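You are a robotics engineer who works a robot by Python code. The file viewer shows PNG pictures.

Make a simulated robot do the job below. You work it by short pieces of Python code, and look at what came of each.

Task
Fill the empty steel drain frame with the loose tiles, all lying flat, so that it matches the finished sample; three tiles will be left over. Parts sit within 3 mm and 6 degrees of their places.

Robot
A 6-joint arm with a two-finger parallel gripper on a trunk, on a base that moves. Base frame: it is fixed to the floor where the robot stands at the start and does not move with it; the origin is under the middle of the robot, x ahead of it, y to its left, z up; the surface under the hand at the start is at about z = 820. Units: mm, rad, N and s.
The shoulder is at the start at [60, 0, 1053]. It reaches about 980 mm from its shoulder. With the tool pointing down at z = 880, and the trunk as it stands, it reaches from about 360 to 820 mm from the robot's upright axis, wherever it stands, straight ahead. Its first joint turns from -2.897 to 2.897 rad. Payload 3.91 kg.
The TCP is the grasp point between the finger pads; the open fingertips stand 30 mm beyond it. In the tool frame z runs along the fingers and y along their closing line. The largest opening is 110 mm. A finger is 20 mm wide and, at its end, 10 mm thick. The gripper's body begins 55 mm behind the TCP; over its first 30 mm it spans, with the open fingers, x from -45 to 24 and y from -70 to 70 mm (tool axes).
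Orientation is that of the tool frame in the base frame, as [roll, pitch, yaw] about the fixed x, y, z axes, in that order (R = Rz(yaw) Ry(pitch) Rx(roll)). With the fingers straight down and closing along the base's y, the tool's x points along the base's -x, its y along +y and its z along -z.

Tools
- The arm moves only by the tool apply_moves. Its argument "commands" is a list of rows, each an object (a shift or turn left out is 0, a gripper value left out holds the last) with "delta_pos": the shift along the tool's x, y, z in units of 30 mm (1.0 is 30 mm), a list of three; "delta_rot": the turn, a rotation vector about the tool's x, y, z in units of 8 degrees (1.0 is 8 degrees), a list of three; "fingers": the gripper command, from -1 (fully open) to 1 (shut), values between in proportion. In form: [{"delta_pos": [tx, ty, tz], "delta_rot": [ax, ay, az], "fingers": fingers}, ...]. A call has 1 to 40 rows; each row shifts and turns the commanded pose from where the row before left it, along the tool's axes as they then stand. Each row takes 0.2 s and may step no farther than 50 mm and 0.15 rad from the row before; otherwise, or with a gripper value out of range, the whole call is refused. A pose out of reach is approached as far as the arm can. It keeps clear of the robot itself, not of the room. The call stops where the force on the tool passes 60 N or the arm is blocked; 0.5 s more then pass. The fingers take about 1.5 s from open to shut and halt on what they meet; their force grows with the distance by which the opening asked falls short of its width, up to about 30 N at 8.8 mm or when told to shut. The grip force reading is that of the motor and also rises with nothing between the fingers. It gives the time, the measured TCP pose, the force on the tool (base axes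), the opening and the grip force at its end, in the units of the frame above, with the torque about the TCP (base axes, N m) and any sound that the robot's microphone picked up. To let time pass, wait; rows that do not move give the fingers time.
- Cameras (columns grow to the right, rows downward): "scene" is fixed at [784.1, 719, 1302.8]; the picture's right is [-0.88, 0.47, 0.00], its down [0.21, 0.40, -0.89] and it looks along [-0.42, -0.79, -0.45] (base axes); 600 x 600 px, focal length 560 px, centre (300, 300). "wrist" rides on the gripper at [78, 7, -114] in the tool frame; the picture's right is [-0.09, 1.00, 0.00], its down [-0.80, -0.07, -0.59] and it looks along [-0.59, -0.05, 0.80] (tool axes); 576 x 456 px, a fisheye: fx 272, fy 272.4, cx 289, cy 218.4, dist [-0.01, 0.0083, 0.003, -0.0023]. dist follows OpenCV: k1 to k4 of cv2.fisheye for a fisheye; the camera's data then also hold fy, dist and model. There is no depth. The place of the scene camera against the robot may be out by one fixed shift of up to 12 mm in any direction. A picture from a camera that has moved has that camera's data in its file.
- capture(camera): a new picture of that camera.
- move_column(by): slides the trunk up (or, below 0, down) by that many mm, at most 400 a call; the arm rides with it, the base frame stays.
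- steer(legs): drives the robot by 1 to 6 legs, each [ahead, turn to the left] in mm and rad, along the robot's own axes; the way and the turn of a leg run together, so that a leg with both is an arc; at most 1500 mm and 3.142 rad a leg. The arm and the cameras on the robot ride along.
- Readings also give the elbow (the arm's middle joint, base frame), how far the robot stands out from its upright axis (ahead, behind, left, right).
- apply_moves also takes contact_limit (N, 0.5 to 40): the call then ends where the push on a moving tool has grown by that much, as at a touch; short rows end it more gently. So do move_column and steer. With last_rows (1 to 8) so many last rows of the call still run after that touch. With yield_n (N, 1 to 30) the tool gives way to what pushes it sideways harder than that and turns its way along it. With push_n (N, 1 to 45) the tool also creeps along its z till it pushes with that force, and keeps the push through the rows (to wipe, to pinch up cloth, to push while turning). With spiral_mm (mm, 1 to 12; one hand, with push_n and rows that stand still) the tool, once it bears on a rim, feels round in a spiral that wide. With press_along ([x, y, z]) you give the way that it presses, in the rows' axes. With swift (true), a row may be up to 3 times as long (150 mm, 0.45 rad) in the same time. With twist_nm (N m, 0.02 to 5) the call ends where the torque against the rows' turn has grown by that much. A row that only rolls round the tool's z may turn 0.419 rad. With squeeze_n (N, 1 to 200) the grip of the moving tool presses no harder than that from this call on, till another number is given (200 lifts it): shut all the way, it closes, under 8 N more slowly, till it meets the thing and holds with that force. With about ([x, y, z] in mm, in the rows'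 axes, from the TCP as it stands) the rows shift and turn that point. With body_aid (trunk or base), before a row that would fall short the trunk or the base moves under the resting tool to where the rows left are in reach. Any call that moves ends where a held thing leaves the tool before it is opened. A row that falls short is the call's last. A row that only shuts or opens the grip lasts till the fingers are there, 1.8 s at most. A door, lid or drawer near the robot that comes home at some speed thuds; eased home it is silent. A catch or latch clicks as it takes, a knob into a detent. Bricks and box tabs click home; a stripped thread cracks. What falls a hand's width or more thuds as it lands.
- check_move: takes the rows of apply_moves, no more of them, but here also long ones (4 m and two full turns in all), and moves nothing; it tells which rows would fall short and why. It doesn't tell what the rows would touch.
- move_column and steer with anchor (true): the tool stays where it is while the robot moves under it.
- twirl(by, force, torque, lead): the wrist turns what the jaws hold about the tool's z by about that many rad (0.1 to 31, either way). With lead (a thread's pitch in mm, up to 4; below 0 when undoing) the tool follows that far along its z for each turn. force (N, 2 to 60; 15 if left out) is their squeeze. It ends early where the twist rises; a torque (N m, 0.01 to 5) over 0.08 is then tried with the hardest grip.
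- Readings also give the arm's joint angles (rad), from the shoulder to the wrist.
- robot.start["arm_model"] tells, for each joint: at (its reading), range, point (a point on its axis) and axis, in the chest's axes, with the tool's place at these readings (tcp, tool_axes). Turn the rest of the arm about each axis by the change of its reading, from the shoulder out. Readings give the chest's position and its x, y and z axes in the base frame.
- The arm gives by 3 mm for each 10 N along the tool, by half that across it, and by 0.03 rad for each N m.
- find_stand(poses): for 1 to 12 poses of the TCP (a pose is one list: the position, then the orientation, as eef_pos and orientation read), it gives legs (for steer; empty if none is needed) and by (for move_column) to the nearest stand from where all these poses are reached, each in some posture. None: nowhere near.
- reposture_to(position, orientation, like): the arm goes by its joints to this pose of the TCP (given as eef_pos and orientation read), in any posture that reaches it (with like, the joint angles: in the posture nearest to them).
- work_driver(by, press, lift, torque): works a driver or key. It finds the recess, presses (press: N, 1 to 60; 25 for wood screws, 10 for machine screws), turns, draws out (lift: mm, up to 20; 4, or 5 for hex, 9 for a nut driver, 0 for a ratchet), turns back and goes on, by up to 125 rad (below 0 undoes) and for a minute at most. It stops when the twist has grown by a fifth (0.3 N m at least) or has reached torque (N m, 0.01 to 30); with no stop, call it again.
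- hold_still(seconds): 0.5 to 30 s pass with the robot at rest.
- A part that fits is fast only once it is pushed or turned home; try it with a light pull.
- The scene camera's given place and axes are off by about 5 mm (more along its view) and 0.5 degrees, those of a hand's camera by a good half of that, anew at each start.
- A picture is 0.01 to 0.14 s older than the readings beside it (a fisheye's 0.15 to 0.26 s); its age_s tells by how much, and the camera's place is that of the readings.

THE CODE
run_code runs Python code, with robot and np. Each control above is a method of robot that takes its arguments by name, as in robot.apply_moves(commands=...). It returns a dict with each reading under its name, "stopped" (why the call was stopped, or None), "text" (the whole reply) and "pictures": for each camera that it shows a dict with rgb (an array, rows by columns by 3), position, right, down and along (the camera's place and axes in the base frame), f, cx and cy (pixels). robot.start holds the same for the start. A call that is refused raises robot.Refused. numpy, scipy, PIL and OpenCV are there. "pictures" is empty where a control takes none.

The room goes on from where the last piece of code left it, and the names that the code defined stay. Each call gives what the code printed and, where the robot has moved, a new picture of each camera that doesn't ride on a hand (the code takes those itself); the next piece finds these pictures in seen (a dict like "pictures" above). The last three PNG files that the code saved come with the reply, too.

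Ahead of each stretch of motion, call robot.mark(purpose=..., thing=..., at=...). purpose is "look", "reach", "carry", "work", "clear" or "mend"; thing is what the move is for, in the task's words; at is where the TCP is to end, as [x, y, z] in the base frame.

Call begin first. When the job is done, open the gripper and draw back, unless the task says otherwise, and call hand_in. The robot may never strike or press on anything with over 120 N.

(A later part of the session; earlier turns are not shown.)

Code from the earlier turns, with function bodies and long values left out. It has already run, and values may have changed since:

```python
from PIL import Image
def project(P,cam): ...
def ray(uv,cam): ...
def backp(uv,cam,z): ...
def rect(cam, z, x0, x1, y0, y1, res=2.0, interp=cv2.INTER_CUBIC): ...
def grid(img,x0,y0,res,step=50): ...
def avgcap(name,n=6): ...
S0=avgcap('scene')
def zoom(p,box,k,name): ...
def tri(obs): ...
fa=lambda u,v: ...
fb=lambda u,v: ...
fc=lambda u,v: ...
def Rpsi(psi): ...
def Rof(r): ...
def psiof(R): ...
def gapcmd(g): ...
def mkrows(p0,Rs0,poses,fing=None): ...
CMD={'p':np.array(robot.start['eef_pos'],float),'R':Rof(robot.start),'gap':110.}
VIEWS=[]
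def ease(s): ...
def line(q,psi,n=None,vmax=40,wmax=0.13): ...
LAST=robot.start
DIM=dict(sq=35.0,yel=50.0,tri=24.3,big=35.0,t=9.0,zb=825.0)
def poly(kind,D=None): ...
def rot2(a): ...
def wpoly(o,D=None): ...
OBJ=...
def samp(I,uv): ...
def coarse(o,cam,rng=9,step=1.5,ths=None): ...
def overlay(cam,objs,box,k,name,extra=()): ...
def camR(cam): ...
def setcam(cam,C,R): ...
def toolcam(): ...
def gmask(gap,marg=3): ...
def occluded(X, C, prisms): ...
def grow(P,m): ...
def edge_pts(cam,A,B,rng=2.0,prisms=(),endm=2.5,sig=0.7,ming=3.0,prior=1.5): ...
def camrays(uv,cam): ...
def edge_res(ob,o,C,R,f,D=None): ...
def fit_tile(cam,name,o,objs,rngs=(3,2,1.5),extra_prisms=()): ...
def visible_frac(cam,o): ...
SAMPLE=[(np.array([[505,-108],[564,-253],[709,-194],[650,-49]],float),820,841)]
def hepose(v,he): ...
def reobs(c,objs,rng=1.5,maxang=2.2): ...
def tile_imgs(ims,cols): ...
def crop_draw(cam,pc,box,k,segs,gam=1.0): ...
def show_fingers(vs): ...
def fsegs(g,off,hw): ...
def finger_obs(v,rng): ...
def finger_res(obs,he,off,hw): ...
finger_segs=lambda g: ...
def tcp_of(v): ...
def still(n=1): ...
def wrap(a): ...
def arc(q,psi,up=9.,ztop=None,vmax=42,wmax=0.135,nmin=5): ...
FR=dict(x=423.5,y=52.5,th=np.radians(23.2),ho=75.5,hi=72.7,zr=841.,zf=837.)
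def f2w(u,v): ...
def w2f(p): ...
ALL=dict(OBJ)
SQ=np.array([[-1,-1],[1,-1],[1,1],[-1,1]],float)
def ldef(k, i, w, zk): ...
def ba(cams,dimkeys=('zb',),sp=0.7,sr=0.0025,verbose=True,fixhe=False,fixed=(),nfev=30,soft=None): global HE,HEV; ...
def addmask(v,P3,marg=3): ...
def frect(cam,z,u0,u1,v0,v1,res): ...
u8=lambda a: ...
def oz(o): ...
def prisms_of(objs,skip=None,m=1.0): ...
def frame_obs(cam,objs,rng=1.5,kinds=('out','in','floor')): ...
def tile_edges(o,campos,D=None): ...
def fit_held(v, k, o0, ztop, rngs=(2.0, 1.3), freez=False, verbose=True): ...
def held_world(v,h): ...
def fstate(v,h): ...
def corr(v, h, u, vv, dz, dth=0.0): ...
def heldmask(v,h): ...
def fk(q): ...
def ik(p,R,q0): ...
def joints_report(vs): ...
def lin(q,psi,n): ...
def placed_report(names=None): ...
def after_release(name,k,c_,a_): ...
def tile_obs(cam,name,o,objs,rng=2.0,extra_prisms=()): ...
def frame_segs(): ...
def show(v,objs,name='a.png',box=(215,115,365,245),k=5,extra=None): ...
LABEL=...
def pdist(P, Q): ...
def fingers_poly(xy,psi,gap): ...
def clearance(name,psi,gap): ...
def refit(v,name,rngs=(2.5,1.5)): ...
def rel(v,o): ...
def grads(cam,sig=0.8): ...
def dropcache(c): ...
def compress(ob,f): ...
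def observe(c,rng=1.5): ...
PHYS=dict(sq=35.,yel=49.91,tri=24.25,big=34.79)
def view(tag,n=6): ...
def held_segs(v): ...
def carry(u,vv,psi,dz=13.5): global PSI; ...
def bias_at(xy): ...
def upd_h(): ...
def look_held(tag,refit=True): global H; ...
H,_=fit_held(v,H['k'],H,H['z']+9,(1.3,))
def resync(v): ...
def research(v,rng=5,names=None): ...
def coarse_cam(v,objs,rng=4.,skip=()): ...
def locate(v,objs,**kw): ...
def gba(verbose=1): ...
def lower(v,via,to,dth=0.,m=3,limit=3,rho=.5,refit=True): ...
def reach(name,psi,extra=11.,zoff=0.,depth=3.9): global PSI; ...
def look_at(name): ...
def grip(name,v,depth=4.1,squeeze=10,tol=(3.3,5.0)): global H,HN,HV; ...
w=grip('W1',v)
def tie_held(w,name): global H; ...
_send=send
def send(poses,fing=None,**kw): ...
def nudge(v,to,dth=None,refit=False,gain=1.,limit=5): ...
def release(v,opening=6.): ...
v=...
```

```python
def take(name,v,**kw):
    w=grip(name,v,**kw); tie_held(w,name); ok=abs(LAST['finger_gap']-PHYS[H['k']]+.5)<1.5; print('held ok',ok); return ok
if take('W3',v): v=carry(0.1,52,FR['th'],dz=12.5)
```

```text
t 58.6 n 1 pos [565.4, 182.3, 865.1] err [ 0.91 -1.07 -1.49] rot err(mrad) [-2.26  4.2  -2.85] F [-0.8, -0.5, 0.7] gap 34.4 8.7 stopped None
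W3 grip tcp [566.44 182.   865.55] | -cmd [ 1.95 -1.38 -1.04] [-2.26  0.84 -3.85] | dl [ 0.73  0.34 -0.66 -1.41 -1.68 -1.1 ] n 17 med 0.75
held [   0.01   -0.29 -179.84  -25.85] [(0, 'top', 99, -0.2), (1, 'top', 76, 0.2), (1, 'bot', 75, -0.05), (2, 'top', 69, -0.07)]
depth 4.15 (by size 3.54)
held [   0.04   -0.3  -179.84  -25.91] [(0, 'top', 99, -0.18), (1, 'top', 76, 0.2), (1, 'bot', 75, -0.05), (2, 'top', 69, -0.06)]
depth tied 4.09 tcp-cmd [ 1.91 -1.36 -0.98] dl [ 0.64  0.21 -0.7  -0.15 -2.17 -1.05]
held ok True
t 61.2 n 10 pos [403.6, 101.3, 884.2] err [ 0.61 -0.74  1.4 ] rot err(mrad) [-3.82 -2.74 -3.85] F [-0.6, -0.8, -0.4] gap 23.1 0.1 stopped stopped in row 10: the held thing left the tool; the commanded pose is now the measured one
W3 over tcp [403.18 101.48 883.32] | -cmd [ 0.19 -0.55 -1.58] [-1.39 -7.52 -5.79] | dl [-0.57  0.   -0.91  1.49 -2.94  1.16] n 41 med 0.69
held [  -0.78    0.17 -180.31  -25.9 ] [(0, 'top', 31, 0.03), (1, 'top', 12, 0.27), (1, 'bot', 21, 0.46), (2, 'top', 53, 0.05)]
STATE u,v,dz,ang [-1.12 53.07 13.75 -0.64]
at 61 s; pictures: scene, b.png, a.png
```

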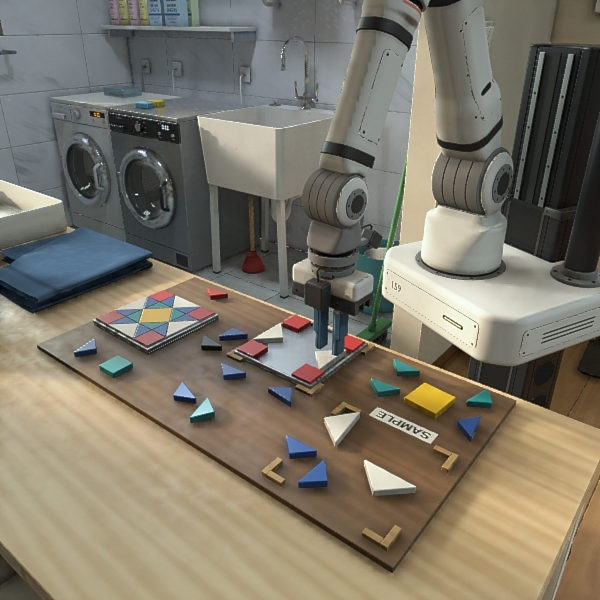

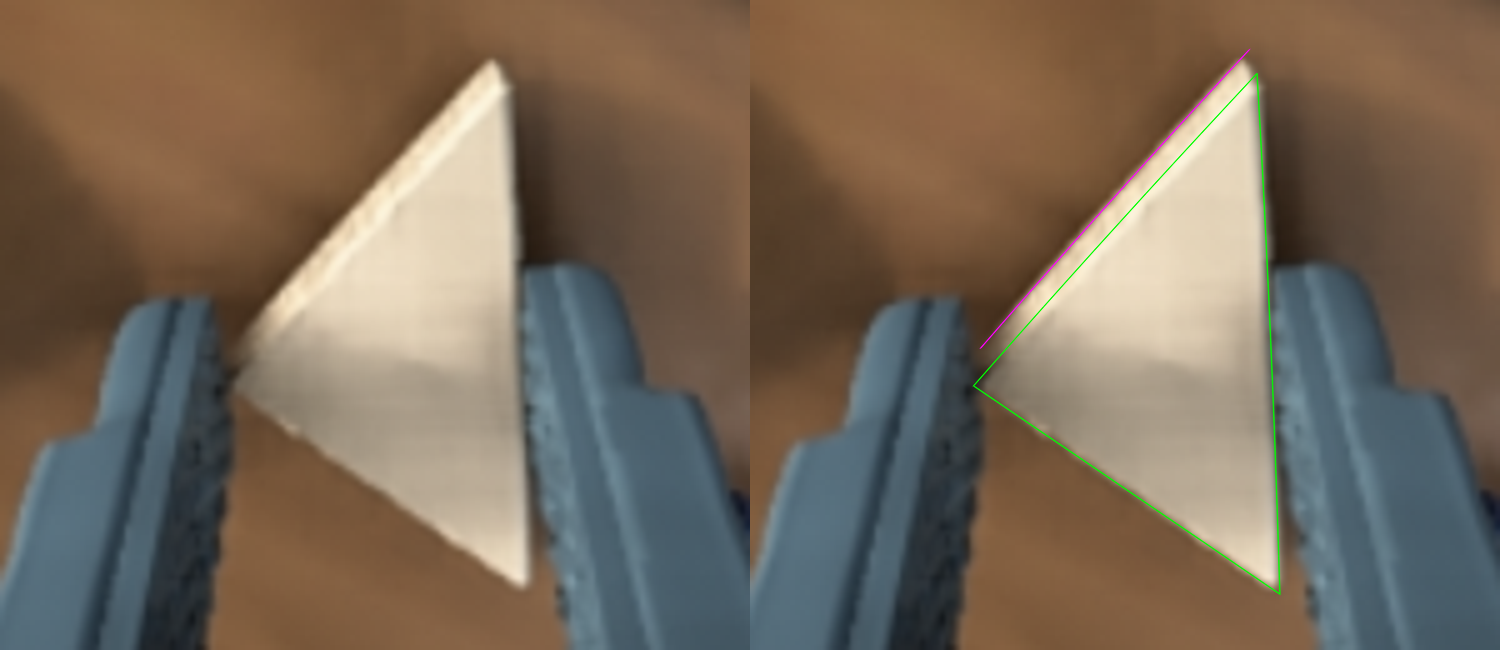

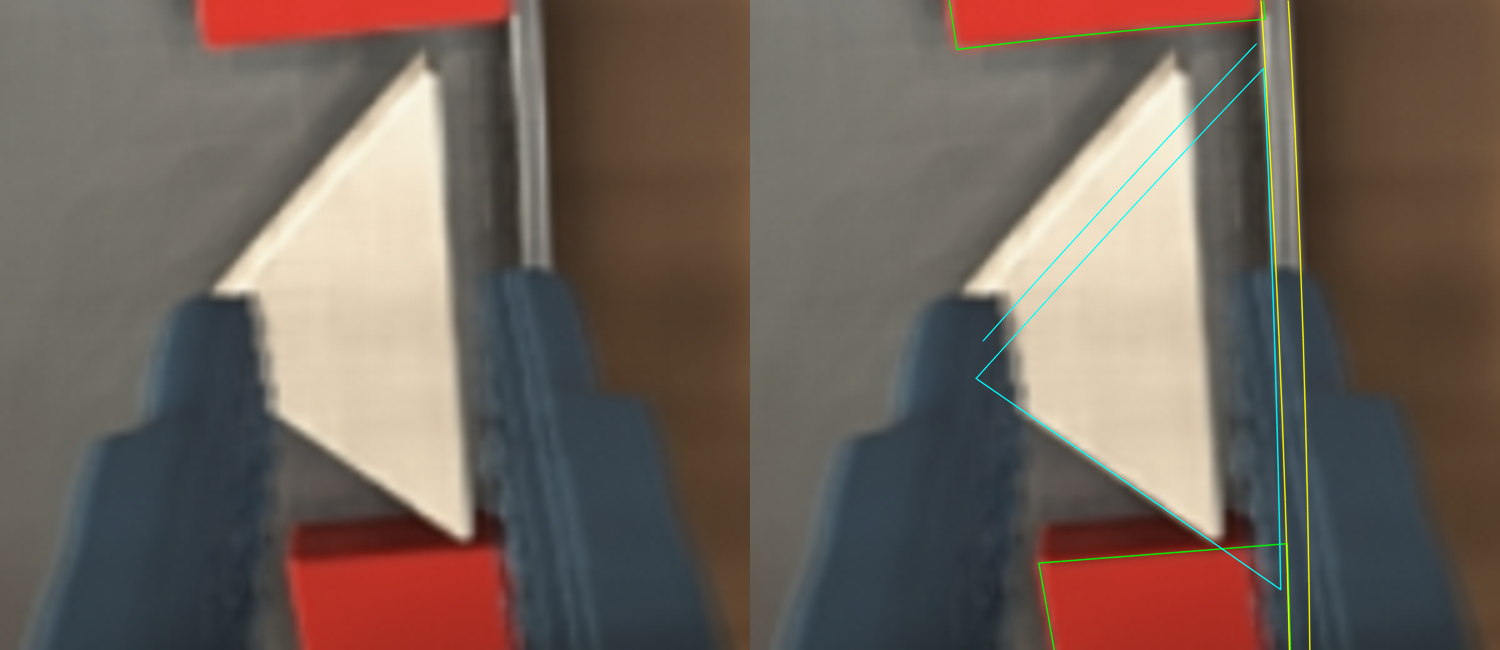

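```python
print(LAST['text'])
bad=VIEWS.pop()
CMD['p']=np.array(LAST['eef_pos'])-[.6,-.7,-.3]; CMD['R']=Rpsi(FR['th'])
v=view('W3 fell'); print(v['sd']); sc=avgcap('scene',3)
Image.fromarray(v['rgb']).resize((1152,912),Image.BICUBIC).save('w.png'); zoom(sc,(220,305,385,405),9,'b.png')
```

```text
t: 61.2
eef_pos: [403.6, 101.3, 884.2]
orientation: [-3.137, 0.001, -2.736]
wrist_force: [-0.6, -0.8, -0.4]
moment: [-0.04, 0.01, -0.02]
finger_gap: 23.1
finger_force: 0.1
joint angles: [-0.288, 0.36, 0.0, 2.377, -0.009, 0.401, -0.108]
elbow: [228.9, 52.0, 1411.8]
joints allow a turn about the tool's z of: [3.142, -2.793]
trunk travel left (down, up): [-478.0, 132.0]
robot x, y, heading: [1.1, -1.9, -0.0]
stands out: [457.0, 260.0, 263.0, 263.0]
chest position: [-0.7, 0.2, 1052.6]
chest axes: [[1.0, 0.0, -0.0003], [0.0, 1.0, 0.0], [0.0003, 0.0, 1.0]]
stopped in row 10: the held thing left the tool; the commanded pose is now the measured one
5.8633623
at 62 s; pictures: w.png, b.png
```

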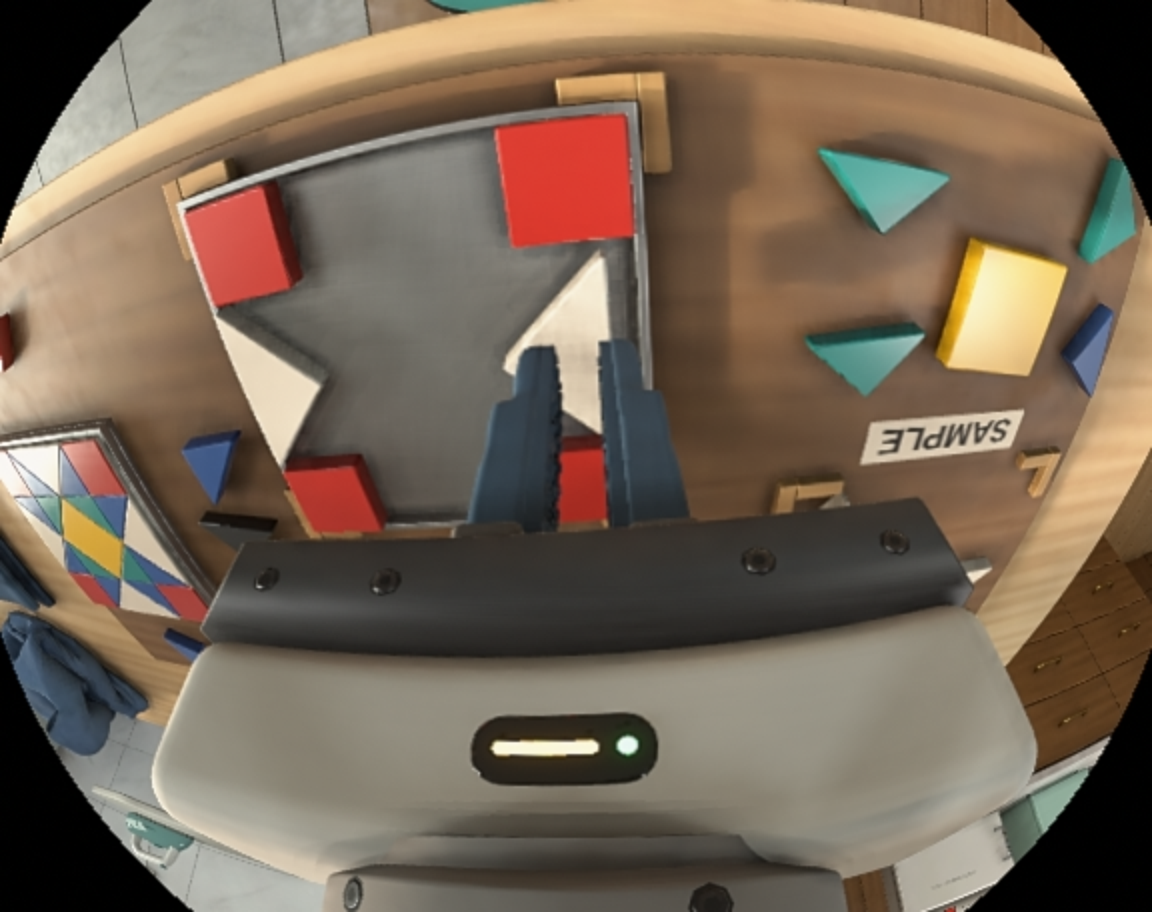

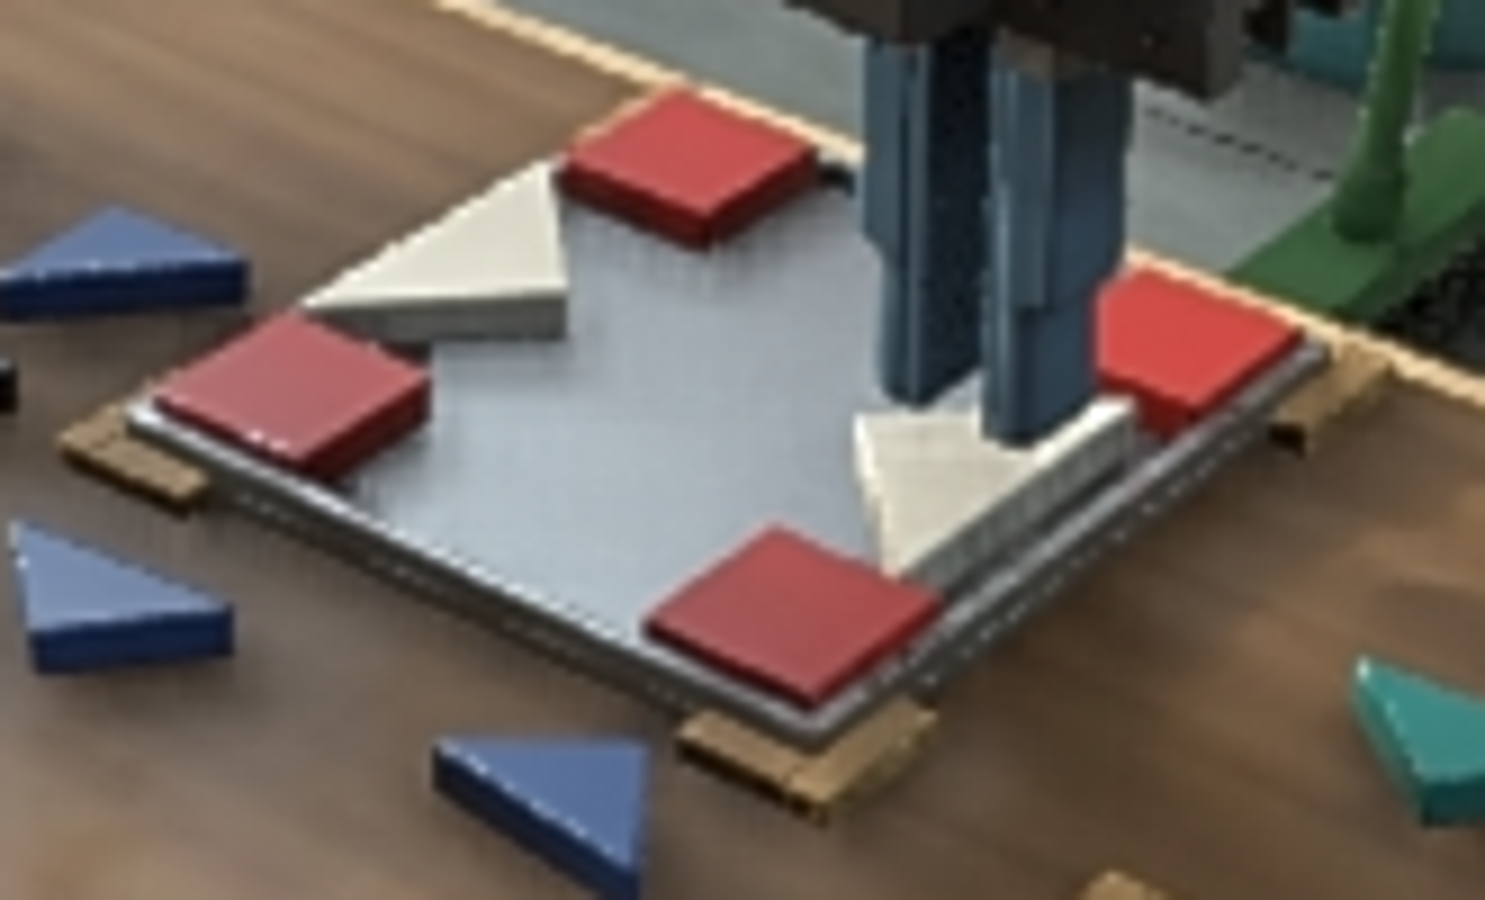

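```python
VIEWS.pop(); u=bad; dropcache(u); u['mask']=gmask(23+3)|gmask(15+3); u.pop('dl',None); locate(u,OBJ)
p=f2w(0,46); o=dict(k='big',x=p[0],y=p[1],th=FR['th']+np.pi,zk='zf')
b=coarse(o,u,6,.7,o['th']+np.radians(np.arange(-6,6.1,1))); o.update(x=b[1],y=b[2],th=b[3])
OBJ['W3f']=ALL['W3f']=o; u['objs']=dict(OBJ); VIEWS.append(u); u['cmd']=CMD['p'].copy()
for rng in(2.5,1.5): observe(u,rng); gba(0)
placed_report(['W3f','R2p','R3p']); show(u,OBJ); print(tcp_of(u)[0],CMD['p'])
```

```text
W3 over tcp [403.21 101.47 883.36] | -cmd [ 0.22 -0.57 -1.54] [-1.66 -6.87 -5.91] | dl [-0.47  0.02 -0.81  1.23 -2.29  1.03] n 37 med 0.67
W3f [ 2.32 45.32] -0.00 sd [0. 0. 0.]
R2p [54.58 54.71] 0.20 sd [0.2  0.21 0.15]
R3p [-54.41  54.77] 0.29 sd [0.19 0.23 0.18]
[403.22 101.47 883.36] [403.  102.  884.5]
at 62 s; pictures: a.png
```

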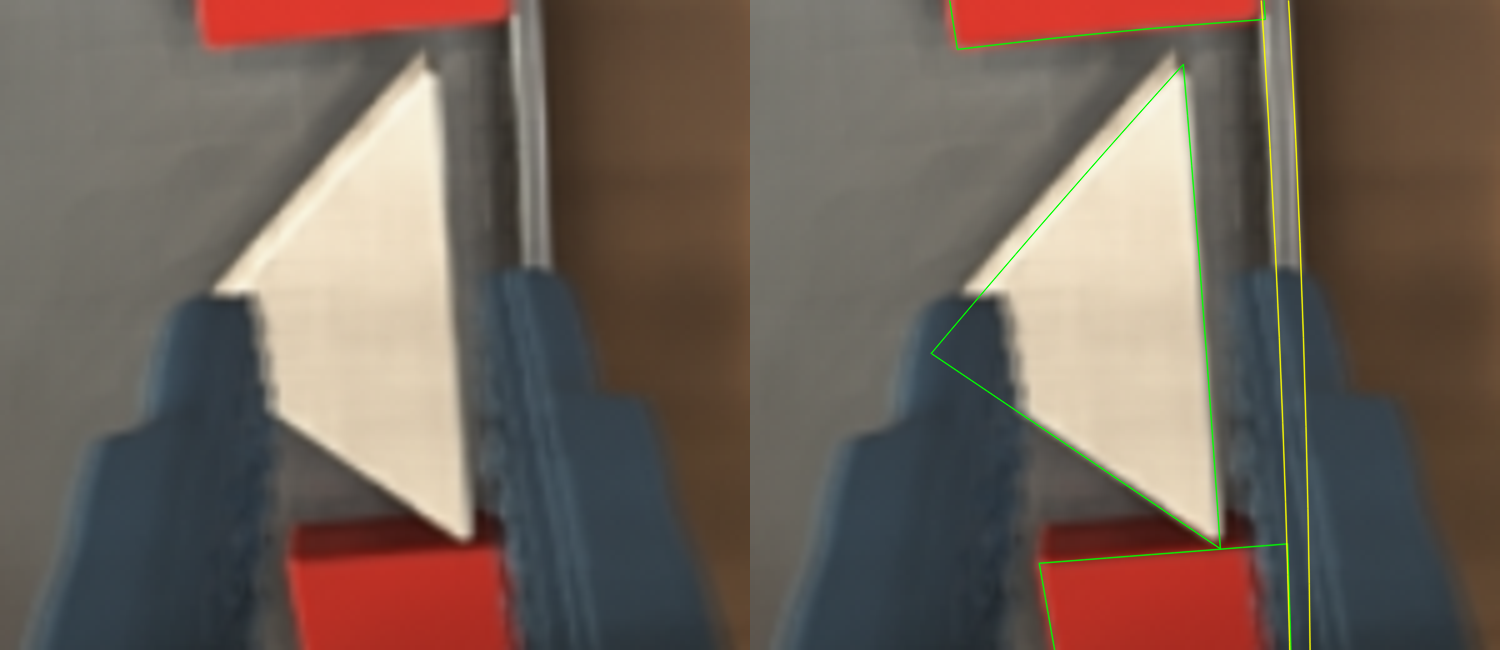

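```python
o=OBJ['W3f']; robot.mark(purpose='mend',thing='white triangle tile',at=[round(o['x']),round(o['y']),870])
q=np.array([o['x'],o['y'],0])+(CMD['p']-tcp_of(u)[0])*[1,1,0]; R=CMD['R'].copy(); p=CMD['p'].copy()
P=[(p+(q+[0,0,882]-p)*s,R) for s in(.35,.75,1.)]+[(q+[0,0,z],R) for z in(879,876,873.5,872,871,870.2,869.4,868.6,867.8,867,866.2)]
r=send(P,gapcmd(45),contact_limit=2.5)
v=view('W3f at'); locate(v,OBJ); observe(v,1.5); gba(0); d,a=rel(v,o); print(d,np.degrees(a),'model tip over rim',tcp_of(v)[0][2]-30-DIM['zr']); show(v,OBJ); print(r['text'])
```

```text
t 65.2 n 14 pos [407.5, 95.2, 869.3] err [-1.18 -0.9   3.1 ] rot err(mrad) [-3.82 -2.74 -3.82] F [0.4, 0.6, 0.7] gap 44.7 0.0 stopped stopped in row 12: the force on the tool changed by as much as was asked; the commanded pose now lies on the row's line, as far along as the tool got
W3f at tcp [408.78  95.88 868.64] | -cmd [ 0.1  -0.22 -1.36] [-1.2  -5.5  -6.02] | dl [-0.06  0.49 -1.24  0.85 -1.36 -0.57] n 38 med 0.72
[ -0.44  -0.05 -24.95] -179.74283151484173 model tip over rim -0.8905021829292536
t: 65.2
eef_pos: [407.5, 95.2, 869.3]
orientation: [-3.137, 0.001, -2.736]
wrist_force: [0.4, 0.6, 0.7]
moment: [0.04, 0.05, -0.01]
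finger_gap: 44.7
finger_force: 0.0
joint angles: [-0.269, 0.405, 0.0, 2.368, -0.007, 0.367, -0.127]
elbow: [244.4, 49.8, 1407.3]
joints allow a turn about the tool's z of: [3.142, -2.793]
trunk travel left (down, up): [-478.0, 132.0]
robot x, y, heading: [1.1, -1.9, -0.0]
stands out: [462.0, 260.0, 263.0, 263.0]
chest position: [-0.8, 0.2, 1052.6]
chest axes: [[1.0, 0.0, -0.0001], [0.0, 1.0, 0.0], [0.0001, 0.0, 1.0]]
stopped in row 12: the force on the tool changed by as much as was asked; the commanded pose now lies on the row's line, as far along as the tool got
at 65 s; pictures: scene, a.png
```

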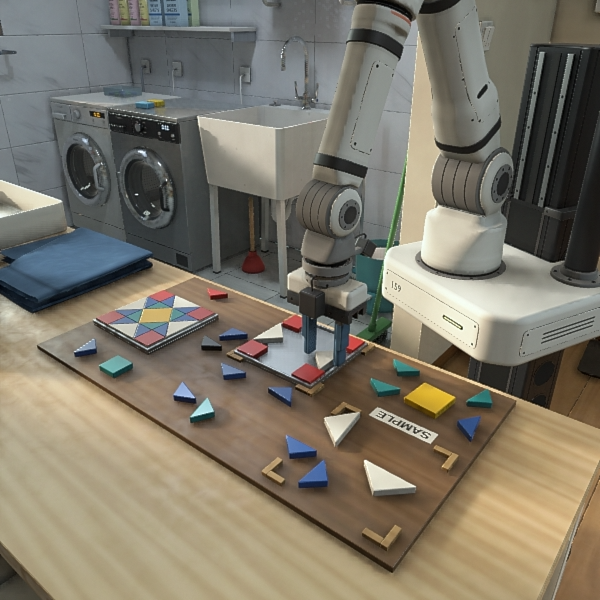

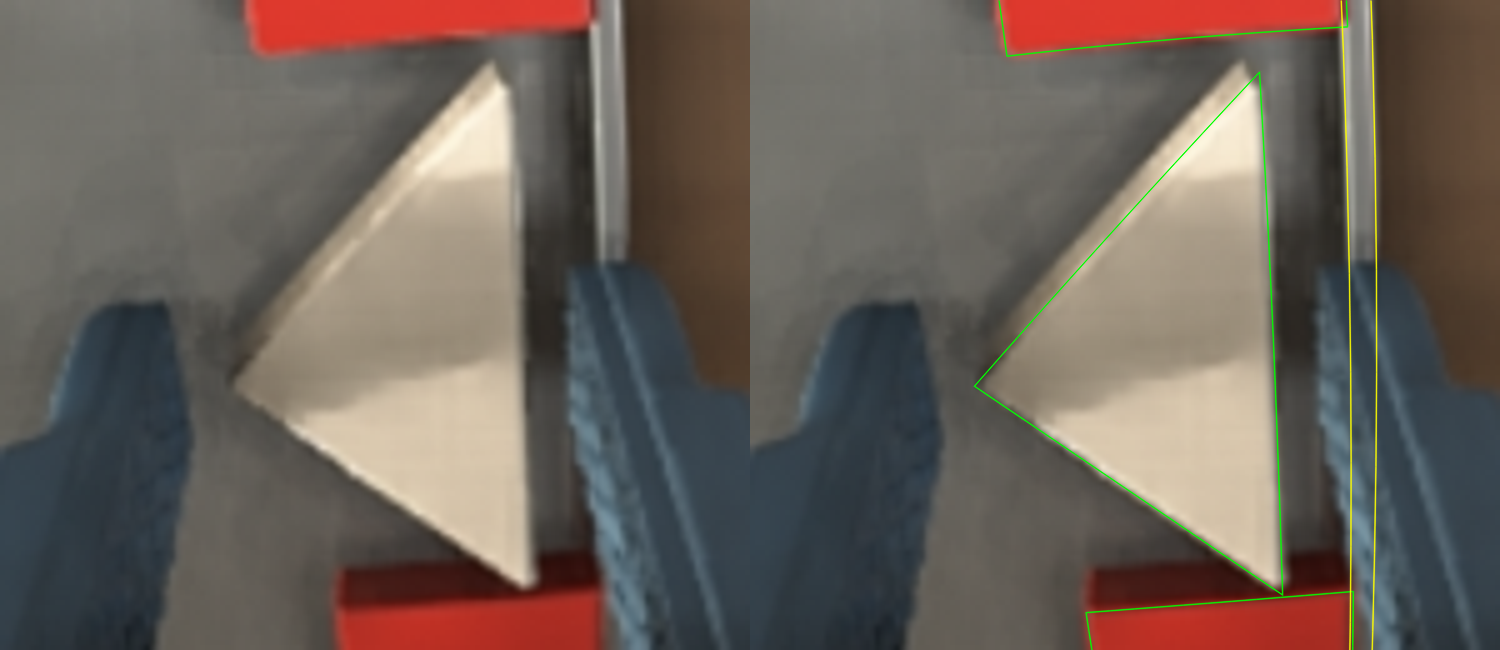

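```python
TIP=29.1
r=send([(CMD['p']+[0,0,.6],CMD['R'].copy()),(CMD['p']+[0,0,.6],CMD['R'].copy())],[gapcmd(39),1.0],squeeze_n=10)
o=OBJ.pop('W3f'); w=view('W3f grip'); h=dict(k='big',x=d[0],y=0.,th=np.pi,z=-34.5); heldmask(w,h); locate(w,OBJ); gba(0)
HN='W3'; HV=w; HZ='zf'
def upd_h(): H['z']=DIM[HZ]-tcp_of(HV)[0][2]
H=h; upd_h(); H,c=fit_held(w,'big',H,H['z']+9,(3,2,1.3)); print(fstate(w,H),'tip over rim',tcp_of(w)[0][2]-TIP-DIM['zr'])
q1,psi=corr(w,H,0.6,50.,0.4); q2,_=corr(w,H,0.0,55.3,0.4); p=CMD['p'].copy(); R=Rpsi(psi)
send([((p+q1)/2,R),(q1,R)]+[(q1+(q2-q1)*s,R) for s in(.4,.7,.88,1.)],contact_limit=4)
v=look_held('W3 in',refit=True); show(v,OBJ,extra=held_segs(v))
```

```text
t 66.5 n 2 pos [409.5, 94.6, 870.2] err [ 0.82 -1.5  -0.4 ] rot err(mrad) [-1.98 -1.95 -3.82] F [-0.7, -0.1, -0.3] gap 34.1 8.1 stopped None
W3f grip tcp [409.36  94.72 869.41] | -cmd [ 0.68 -1.37 -1.19] [-0.68 -4.69 -5.11] | dl [-0.26 -0.09 -1.32 -0.29 -1.28 -0.79] n 37 med 0.60
held [ -0.68  -0.34 179.41 -25.68] [(0, 'top', 99, -0.35), (1, 'top', 79, 0.36), (1, 'bot', 75, -0.07), (2, 'top', 69, -0.05)]
[ 1.85 43.95 -0.   -0.89] tip over rim 0.7450876280784087
t 68.0 n 6 pos [402.0, 102.8, 870.1] err [-0.46 -2.97 -0.9 ] rot err(mrad) [-3.37 -3.71 -4.33] F [2.5, -1.8, 0.3] gap 34.1 7.8 stopped None
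W3 in tcp [403.26 103.92 869.51] | -cmd [ 0.8  -1.85 -1.49] [-1.68 -4.33 -4.05] | dl [-0.5  -0.12  0.03  0.6  -1.31  1.54] n 39 med 0.61
held [ -0.7   -0.4  179.37 -25.66] [(0, 'top', 99, -0.32), (1, 'top', 79, 0.4), (1, 'bot', 75, -0.08), (2, 'top', 69, -0.06)]
STATE u,v,dz,ang [-0.12 54.7   0.06  0.01]
at 68 s; pictures: scene, a.png
```

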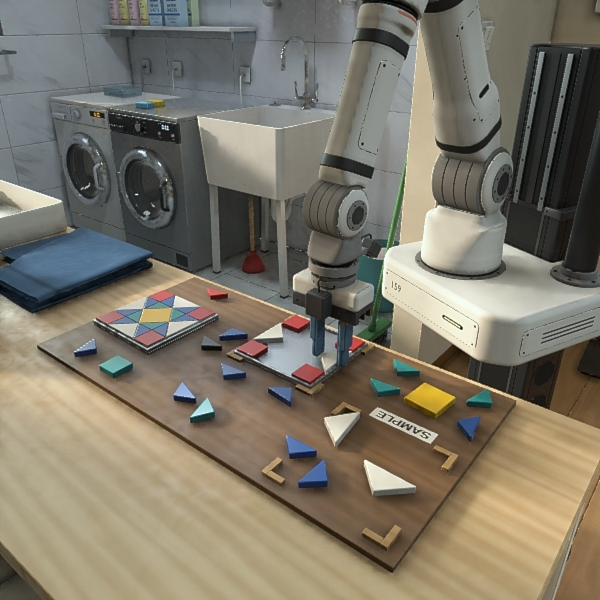

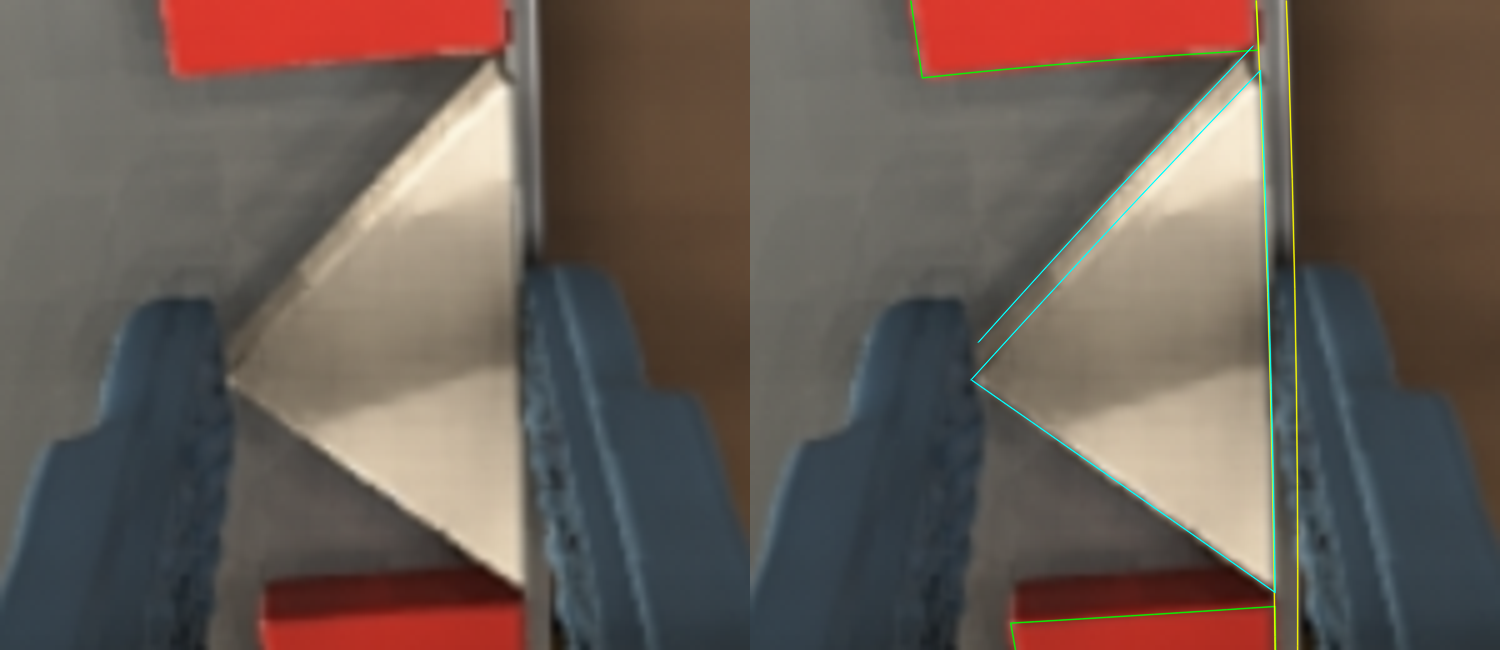

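```python
v=release(v); HZ='zb'
wv={w['tag']:w for w in VIEWS}
ims=[grid(rect(c,834.7,430,610,100,320,4),430,100,4,20) for c in(wv['W3 at'],wv['R2 over'],wv['R4 at'],S0)]
Image.fromarray(tile_imgs(ims,2)).save('b.png')
```

```text
t 68.6 n 1 pos [401.7, 103.4, 869.1] err [-0.76 -2.37 -1.9 ] rot err(mrad) [-4.28 -4.12 -4.33] F [-0.5, 0.1, 0.4] gap 41.1 0.2 stopped None
W3p [-0.14 54.72] 0.14 sd [0.1  0.07 0.19]
[(0, 'top', 99, -0.16), (1, 'top', 79, 0.27), (1, 'bot', 73, -0.03), (2, 'top', 69, -0.01)]
rms 1.04 med 0.48 3404 it 15 HE [ 0.08 -1.89  2.48  4.23 -1.9   3.92] sd [0.11 0.15 0.37 0.46 0.65 0.82] [  78.44    6.98 -110.38]
{'zb': (830.77, 0.39), 'ho': (75.45, 0.04), 'hi': (72.31, 0.05), 'zr': (839.56, 0.39), 'zf': (834.77, 0.39)} F [424.83  53.1   23.47]
R1p [ 54.8  -54.65] 0.06 sd [0.18 0.2  0.12]
R2p [54.52 54.64] 0.22 sd [0.19 0.2  0.15]
R3p [-54.44  54.47] 0.10 sd [0.18 0.21 0.12]
R4p [-53.66 -53.19] -0.02 sd [0.19 0.2  0.14]
W1p [  0.54 -54.89] -0.14 sd [0.2  0.2  0.19]
W3p [-0.15 54.71] 0.14 sd [0.21 0.21 0.2 ]
at 69 s; pictures: scene, a.png, b.png
```

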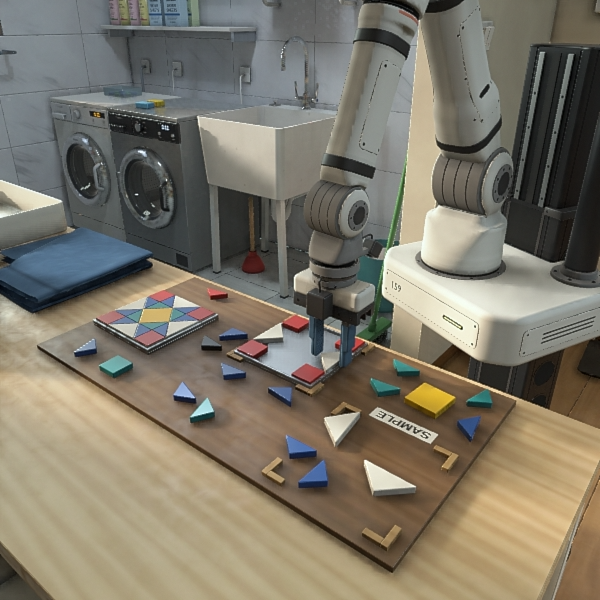

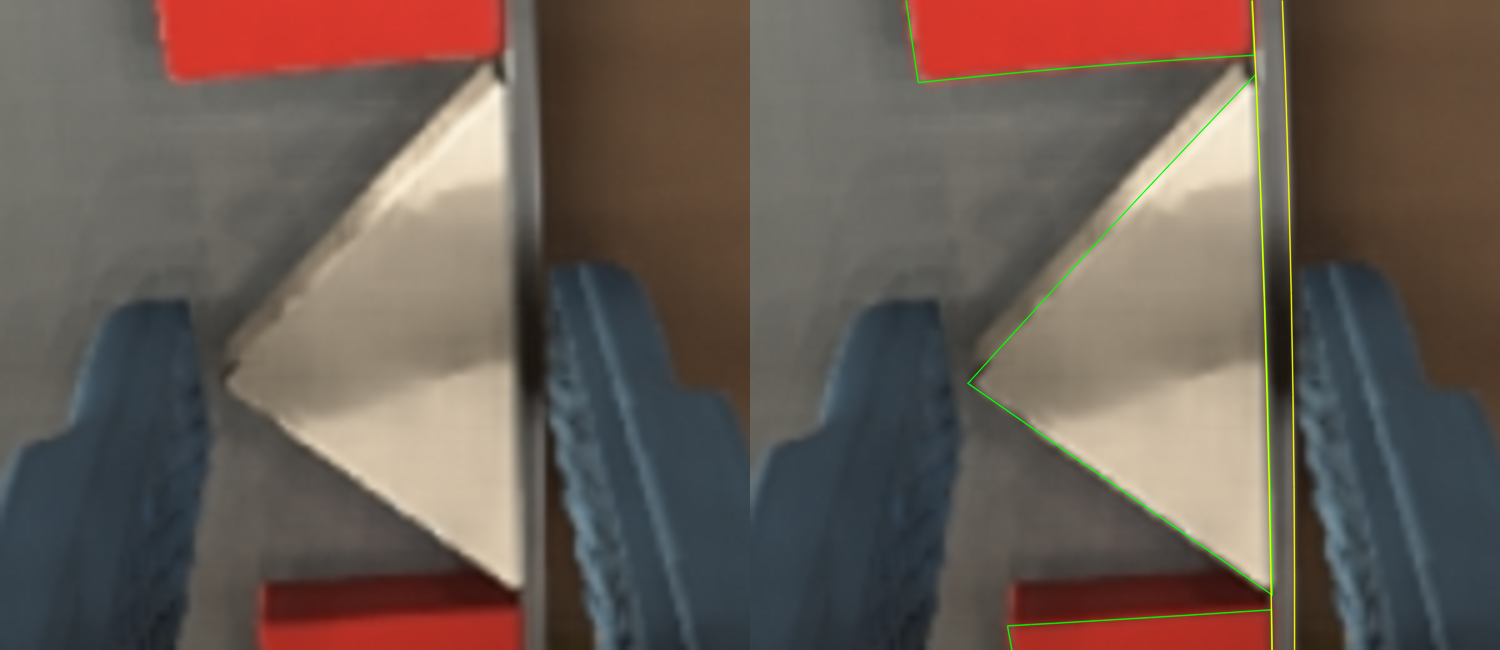

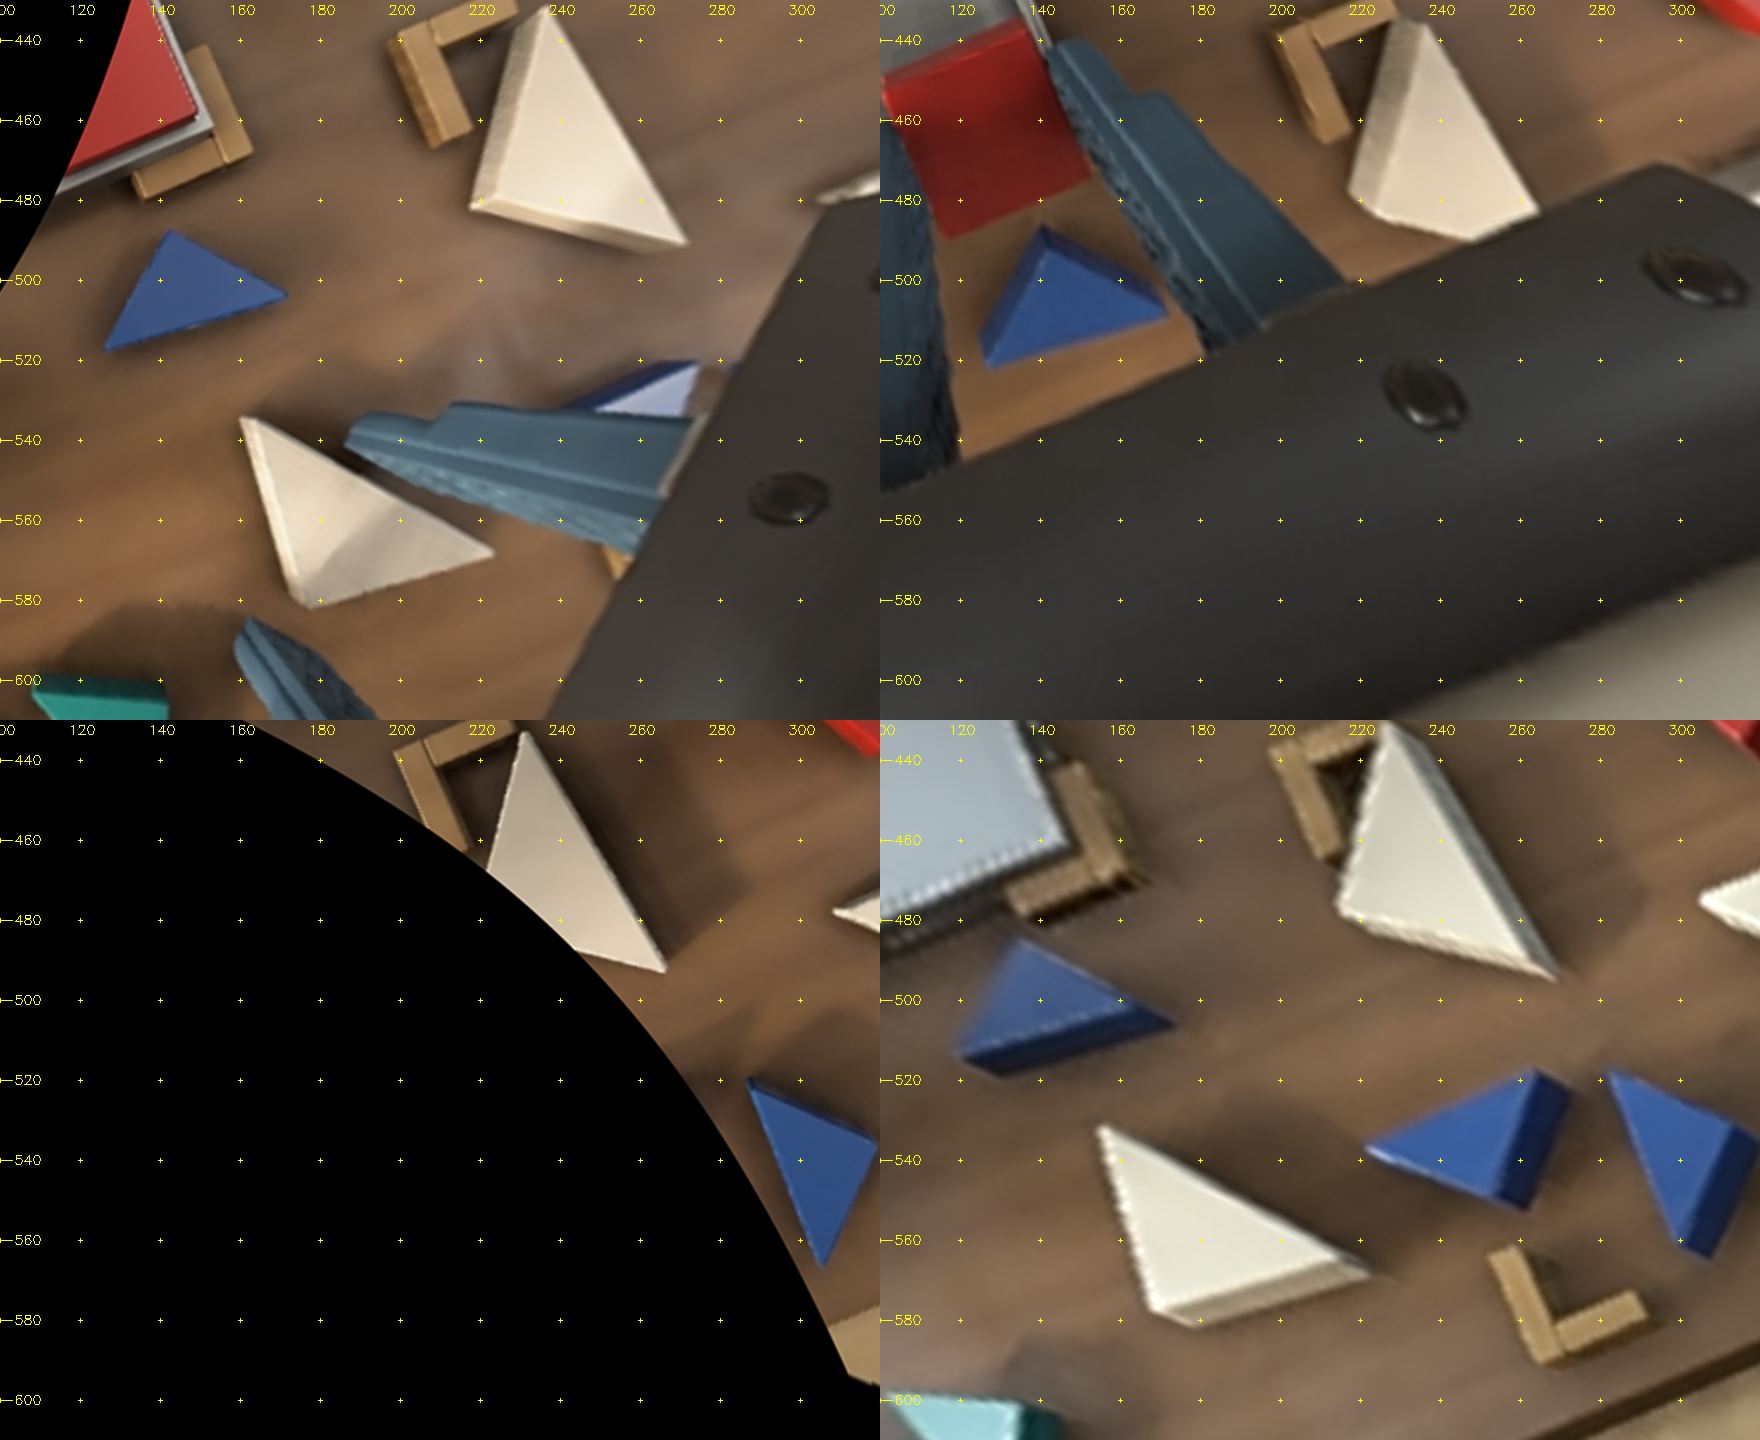

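```python
BR=[np.array([(438.5,199),(465,210),(462,217.5),(435.5,206.5)]),np.array([(473,133),(479.3,135.5),(468.5,163),(462,160)]),np.array([(564,252),(591,263),(588,270),(561.5,258.5)]),
    np.array([f2w(*p) for p in((52,-84),(84,-84),(84,-52),(52,-52))]),np.array([f2w(*p) for p in((-84,52),(-52,52),(-52,84),(-84,84))])]
BR=[b if np.cross(np.r_[b[1]-b[0],0],np.r_[b[2]-b[1],0])[2]>0 else b[::-1] for b in BR]
def clearance(name,psi,gap,off=(0,0)):
    o=OBJ[name]; F=fingers_poly(np.array([o['x'],o['y']])+rot2(psi)@off,psi,gap)
    L=[(min(pdist(f,wpoly(q)) for f in F),n) for n,q in OBJ.items() if n!=name]+[(min(pdist(f,np.array([f2w(*(p*75.6)) for p in SQ])) for f in F),'frame'),(min(pdist(f,SAMPLE[0][0]) for f in F),'sample')]+[(min(pdist(f,b) for f in F),'block%d'%i) for i,b in enumerate(BR)]
    return [(round(float(a),1),n) for a,n in sorted(L)[:2]]
for n,o in OBJ.items():
    if n[0] in'WBTY' and not n.endswith('p'): print(n,np.array([o['x'],o['y'],np.degrees(o['th'])%360]),clearance(n,o['th'],DIM[o['k']]+10))
v=reach('W2',wrap(OBJ['W2']['th']+np.pi),extra=10,depth=5.5)
```

```text
Y [331.3  250.24  16.99] [(1.4, 'T2'), (12.3, 'B7')]
W2 [471.99 234.62 210.88] [(9.3, 'block0'), (29.7, 'block1')]
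W4 [480.47 346.86 292.52] [(37.5, 'B6'), (68.2, 'W2')]
B1 [502.18 -43.71 161.18] [(11.1, 'block3'), (15.6, 'Xk')]
B2 [551.41  62.13 298.94] [(8.0, 'block3'), (14.8, 'frame')]
B3 [499.8  144.37 106.45] [(-6.3, 'block1'), (0.0, 'frame')]
B4 [628.49  80.61 274.68] [(19.0, 'T4'), (39.0, 'B2')]
B5 [540.26 253.17 294.44] [(-6.1, 'block2'), (20.9, 'W2')]
B6 [538.12 306.41  21.37] [(12.8, 'B5'), (24.4, 'block2')]
B7 [325.   314.57 213.38] [(8.5, 'Y'), (36.2, 'T3')]
B8 [ 718.55 -103.22   38.41] [(25.5, 'sample'), (25.8, 'Xt')]
T1 [320.53 174.24 288.48] [(19.4, 'T2'), (34.0, 'Y')]
T2 [375.87 200.62 299.15] [(21.0, 'T1'), (25.6, 'Y')]
T3 [267.02 287.37   9.84] [(19.3, 'Y'), (25.1, 'B7')]
T4 [610.49 132.07  40.55] [(4.7, 'B4'), (68.6, 'B2')]
clearance [(9.3, 'block0'), (29.7, 'block1')] bias [ 0.84 -1.03 -0.86]
t 70.9 n 10 pos [470.1, 233.9, 864.0] err [-1.05 -1.75 -1.14] rot err(mrad) [-4.13 -5.95 -3.34] F [0.1, -0.2, -0.8] gap 45.1 0.1 stopped None
W2 at tcp [472.41 234.29 864.51] | -cmd [ 1.26 -1.36 -0.63] [-3.15 -5.56 -3.64] | dl [ 0.92  0.7  -0.28  0.9   1.05  1.34] n 44 med 0.65
tile in hand frame [-0.24  0.73] depth 5.24 ang -179.85
at 71 s; pictures: scene, a.png
```

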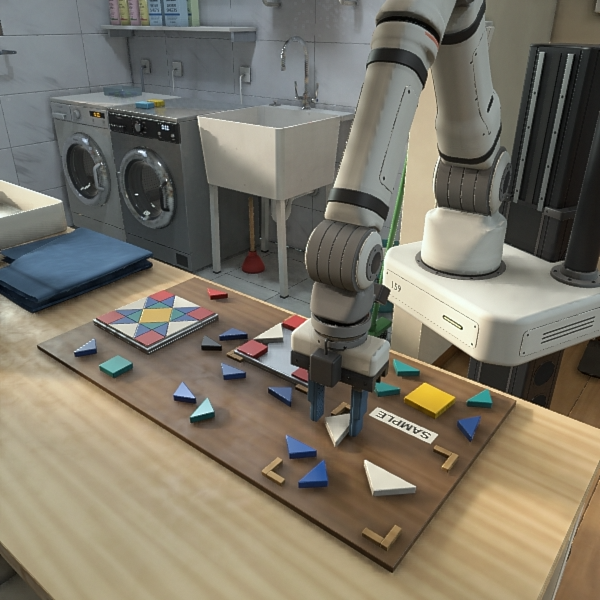

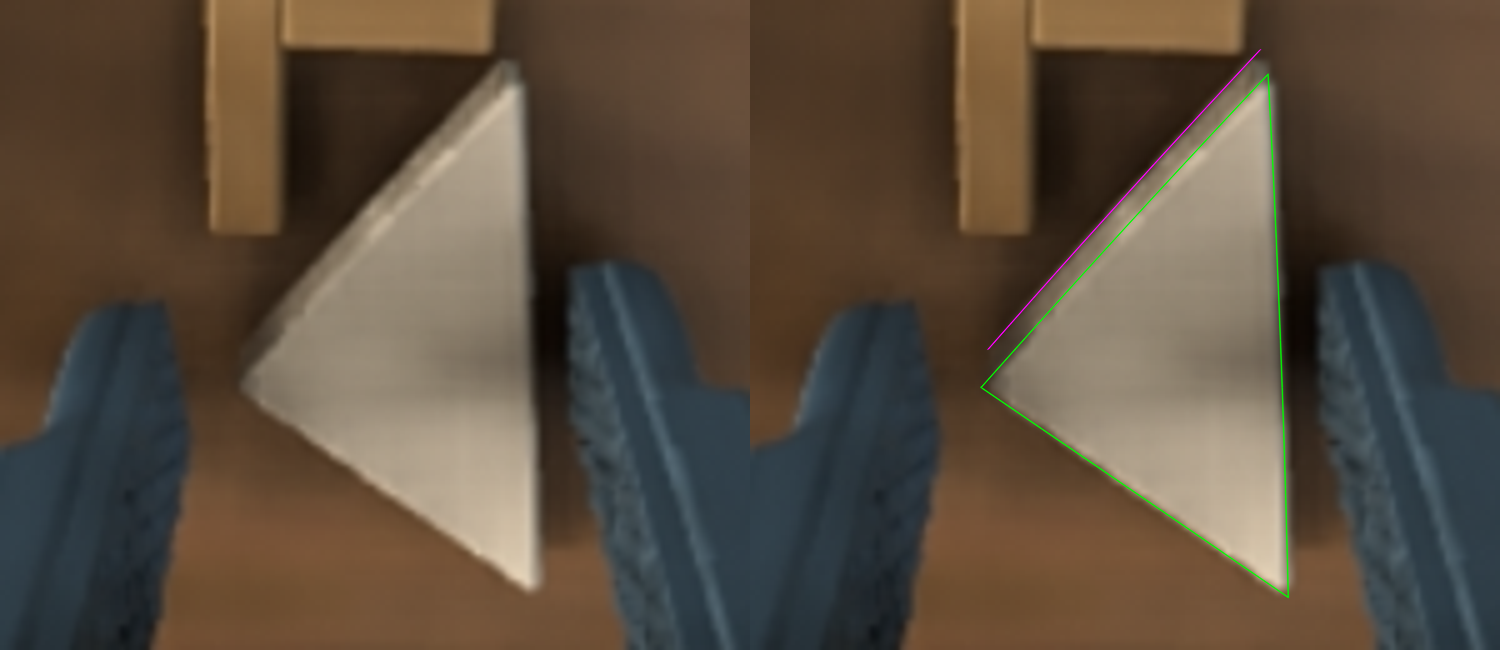

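```python
if take('W2',v,depth=6.0,tol=(5.4,7.0)): v=carry(52,0,FR['th']-np.pi/2,dz=12.5)
```

```text
t 72.4 n 2 pos [471.8, 234.2, 863.6] err [ 0.65 -1.45 -0.89] rot err(mrad) [-4.64 -5.09 -3.34] F [-1.0, 0.5, 0.2] gap 42.1 0.0 stopped None
W2 at tcp [471.28 234.04 862.55] | -cmd [ 0.13 -1.61 -1.94] [-3.44 -5.07 -3.63] | dl [ 0.85 -0.22  0.3   0.4   0.18  0.5 ] n 43 med 0.61
tile in hand frame [0.81 0.4 ] depth 7.20 ang -179.87
t 73.4 n 2 pos [471.1, 233.9, 864.2] err [-0.05 -1.75 -1.31] rot err(mrad) [-4.64 -5.09 -3.34] F [0.3, 0.7, -0.3] gap 40.5 0.0 stopped None
W2 at tcp [471.63 234.2  863.95] | -cmd [ 0.49 -1.45 -1.56] [-4.22 -4.23 -3.57] | dl [ 1.7  -0.28  0.29  0.37  1.29  0.04] n 44 med 0.69
tile in hand frame [0.43 0.49] depth 5.72 ang -179.85
t 74.4 n 1 pos [470.3, 233.3, 864.4] err [-0.85 -2.35 -1.11] rot err(mrad) [-4.64 -5.09 -3.34] F [-0.8, -0.1, 1.8] gap 34.0 9.3 stopped None
W2 grip tcp [471.37 233.63 863.92] | -cmd [ 0.23 -2.02 -1.59] [-3.69 -4.24 -2.99] | dl [ 0.66  0.25 -0.16 -0.68  0.42  3.17] n 40 med 0.58
held [   0.11   -0.32 -180.25  -24.24] [(0, 'top', 99, -0.13), (1, 'top', 80, 0.22), (1, 'bot', 76, -0.05), (2, 'top', 69, -0.03)]
depth 5.76 (by size 5.38)
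held [   0.12   -0.32 -180.25  -24.26] [(0, 'top', 99, -0.13), (1, 'top', 80, 0.22), (1, 'bot', 76, -0.05), (2, 'top', 69, -0.03)]
depth tied 5.74 tcp-cmd [ 0.22 -2.06 -1.6 ] dl [ 0.65  0.22 -0.17 -0.69  0.4   2.99]
held ok True
t 79.1 n 21 pos [472.8, 75.0, 880.0] err [ 0.83 -0.27 -1.49] rot err(mrad) [-3.39  0.26  0.55] F [0.6, -0.8, 0.2] gap 34.0 8.5 stopped None
W2 over tcp [473.51  74.47 880.54] | -cmd [ 1.54 -0.8  -0.94] [-4.24  1.06 -0.85] | dl [ 0.42 -0.79 -0.95  1.23  1.3  -0.48] n 39 med 0.58
held [   0.22   -0.32 -180.19  -24.3 ] [(0, 'top', 99, -0.05), (1, 'top', 80, -0.03), (1, 'bot', 63, -0.06), (2, 'top', 68, -0.04)]
STATE u,v,dz,ang [52.89 -0.15 12.57 -0.24]
at 79 s; pictures: scene, b.png, a.png
```

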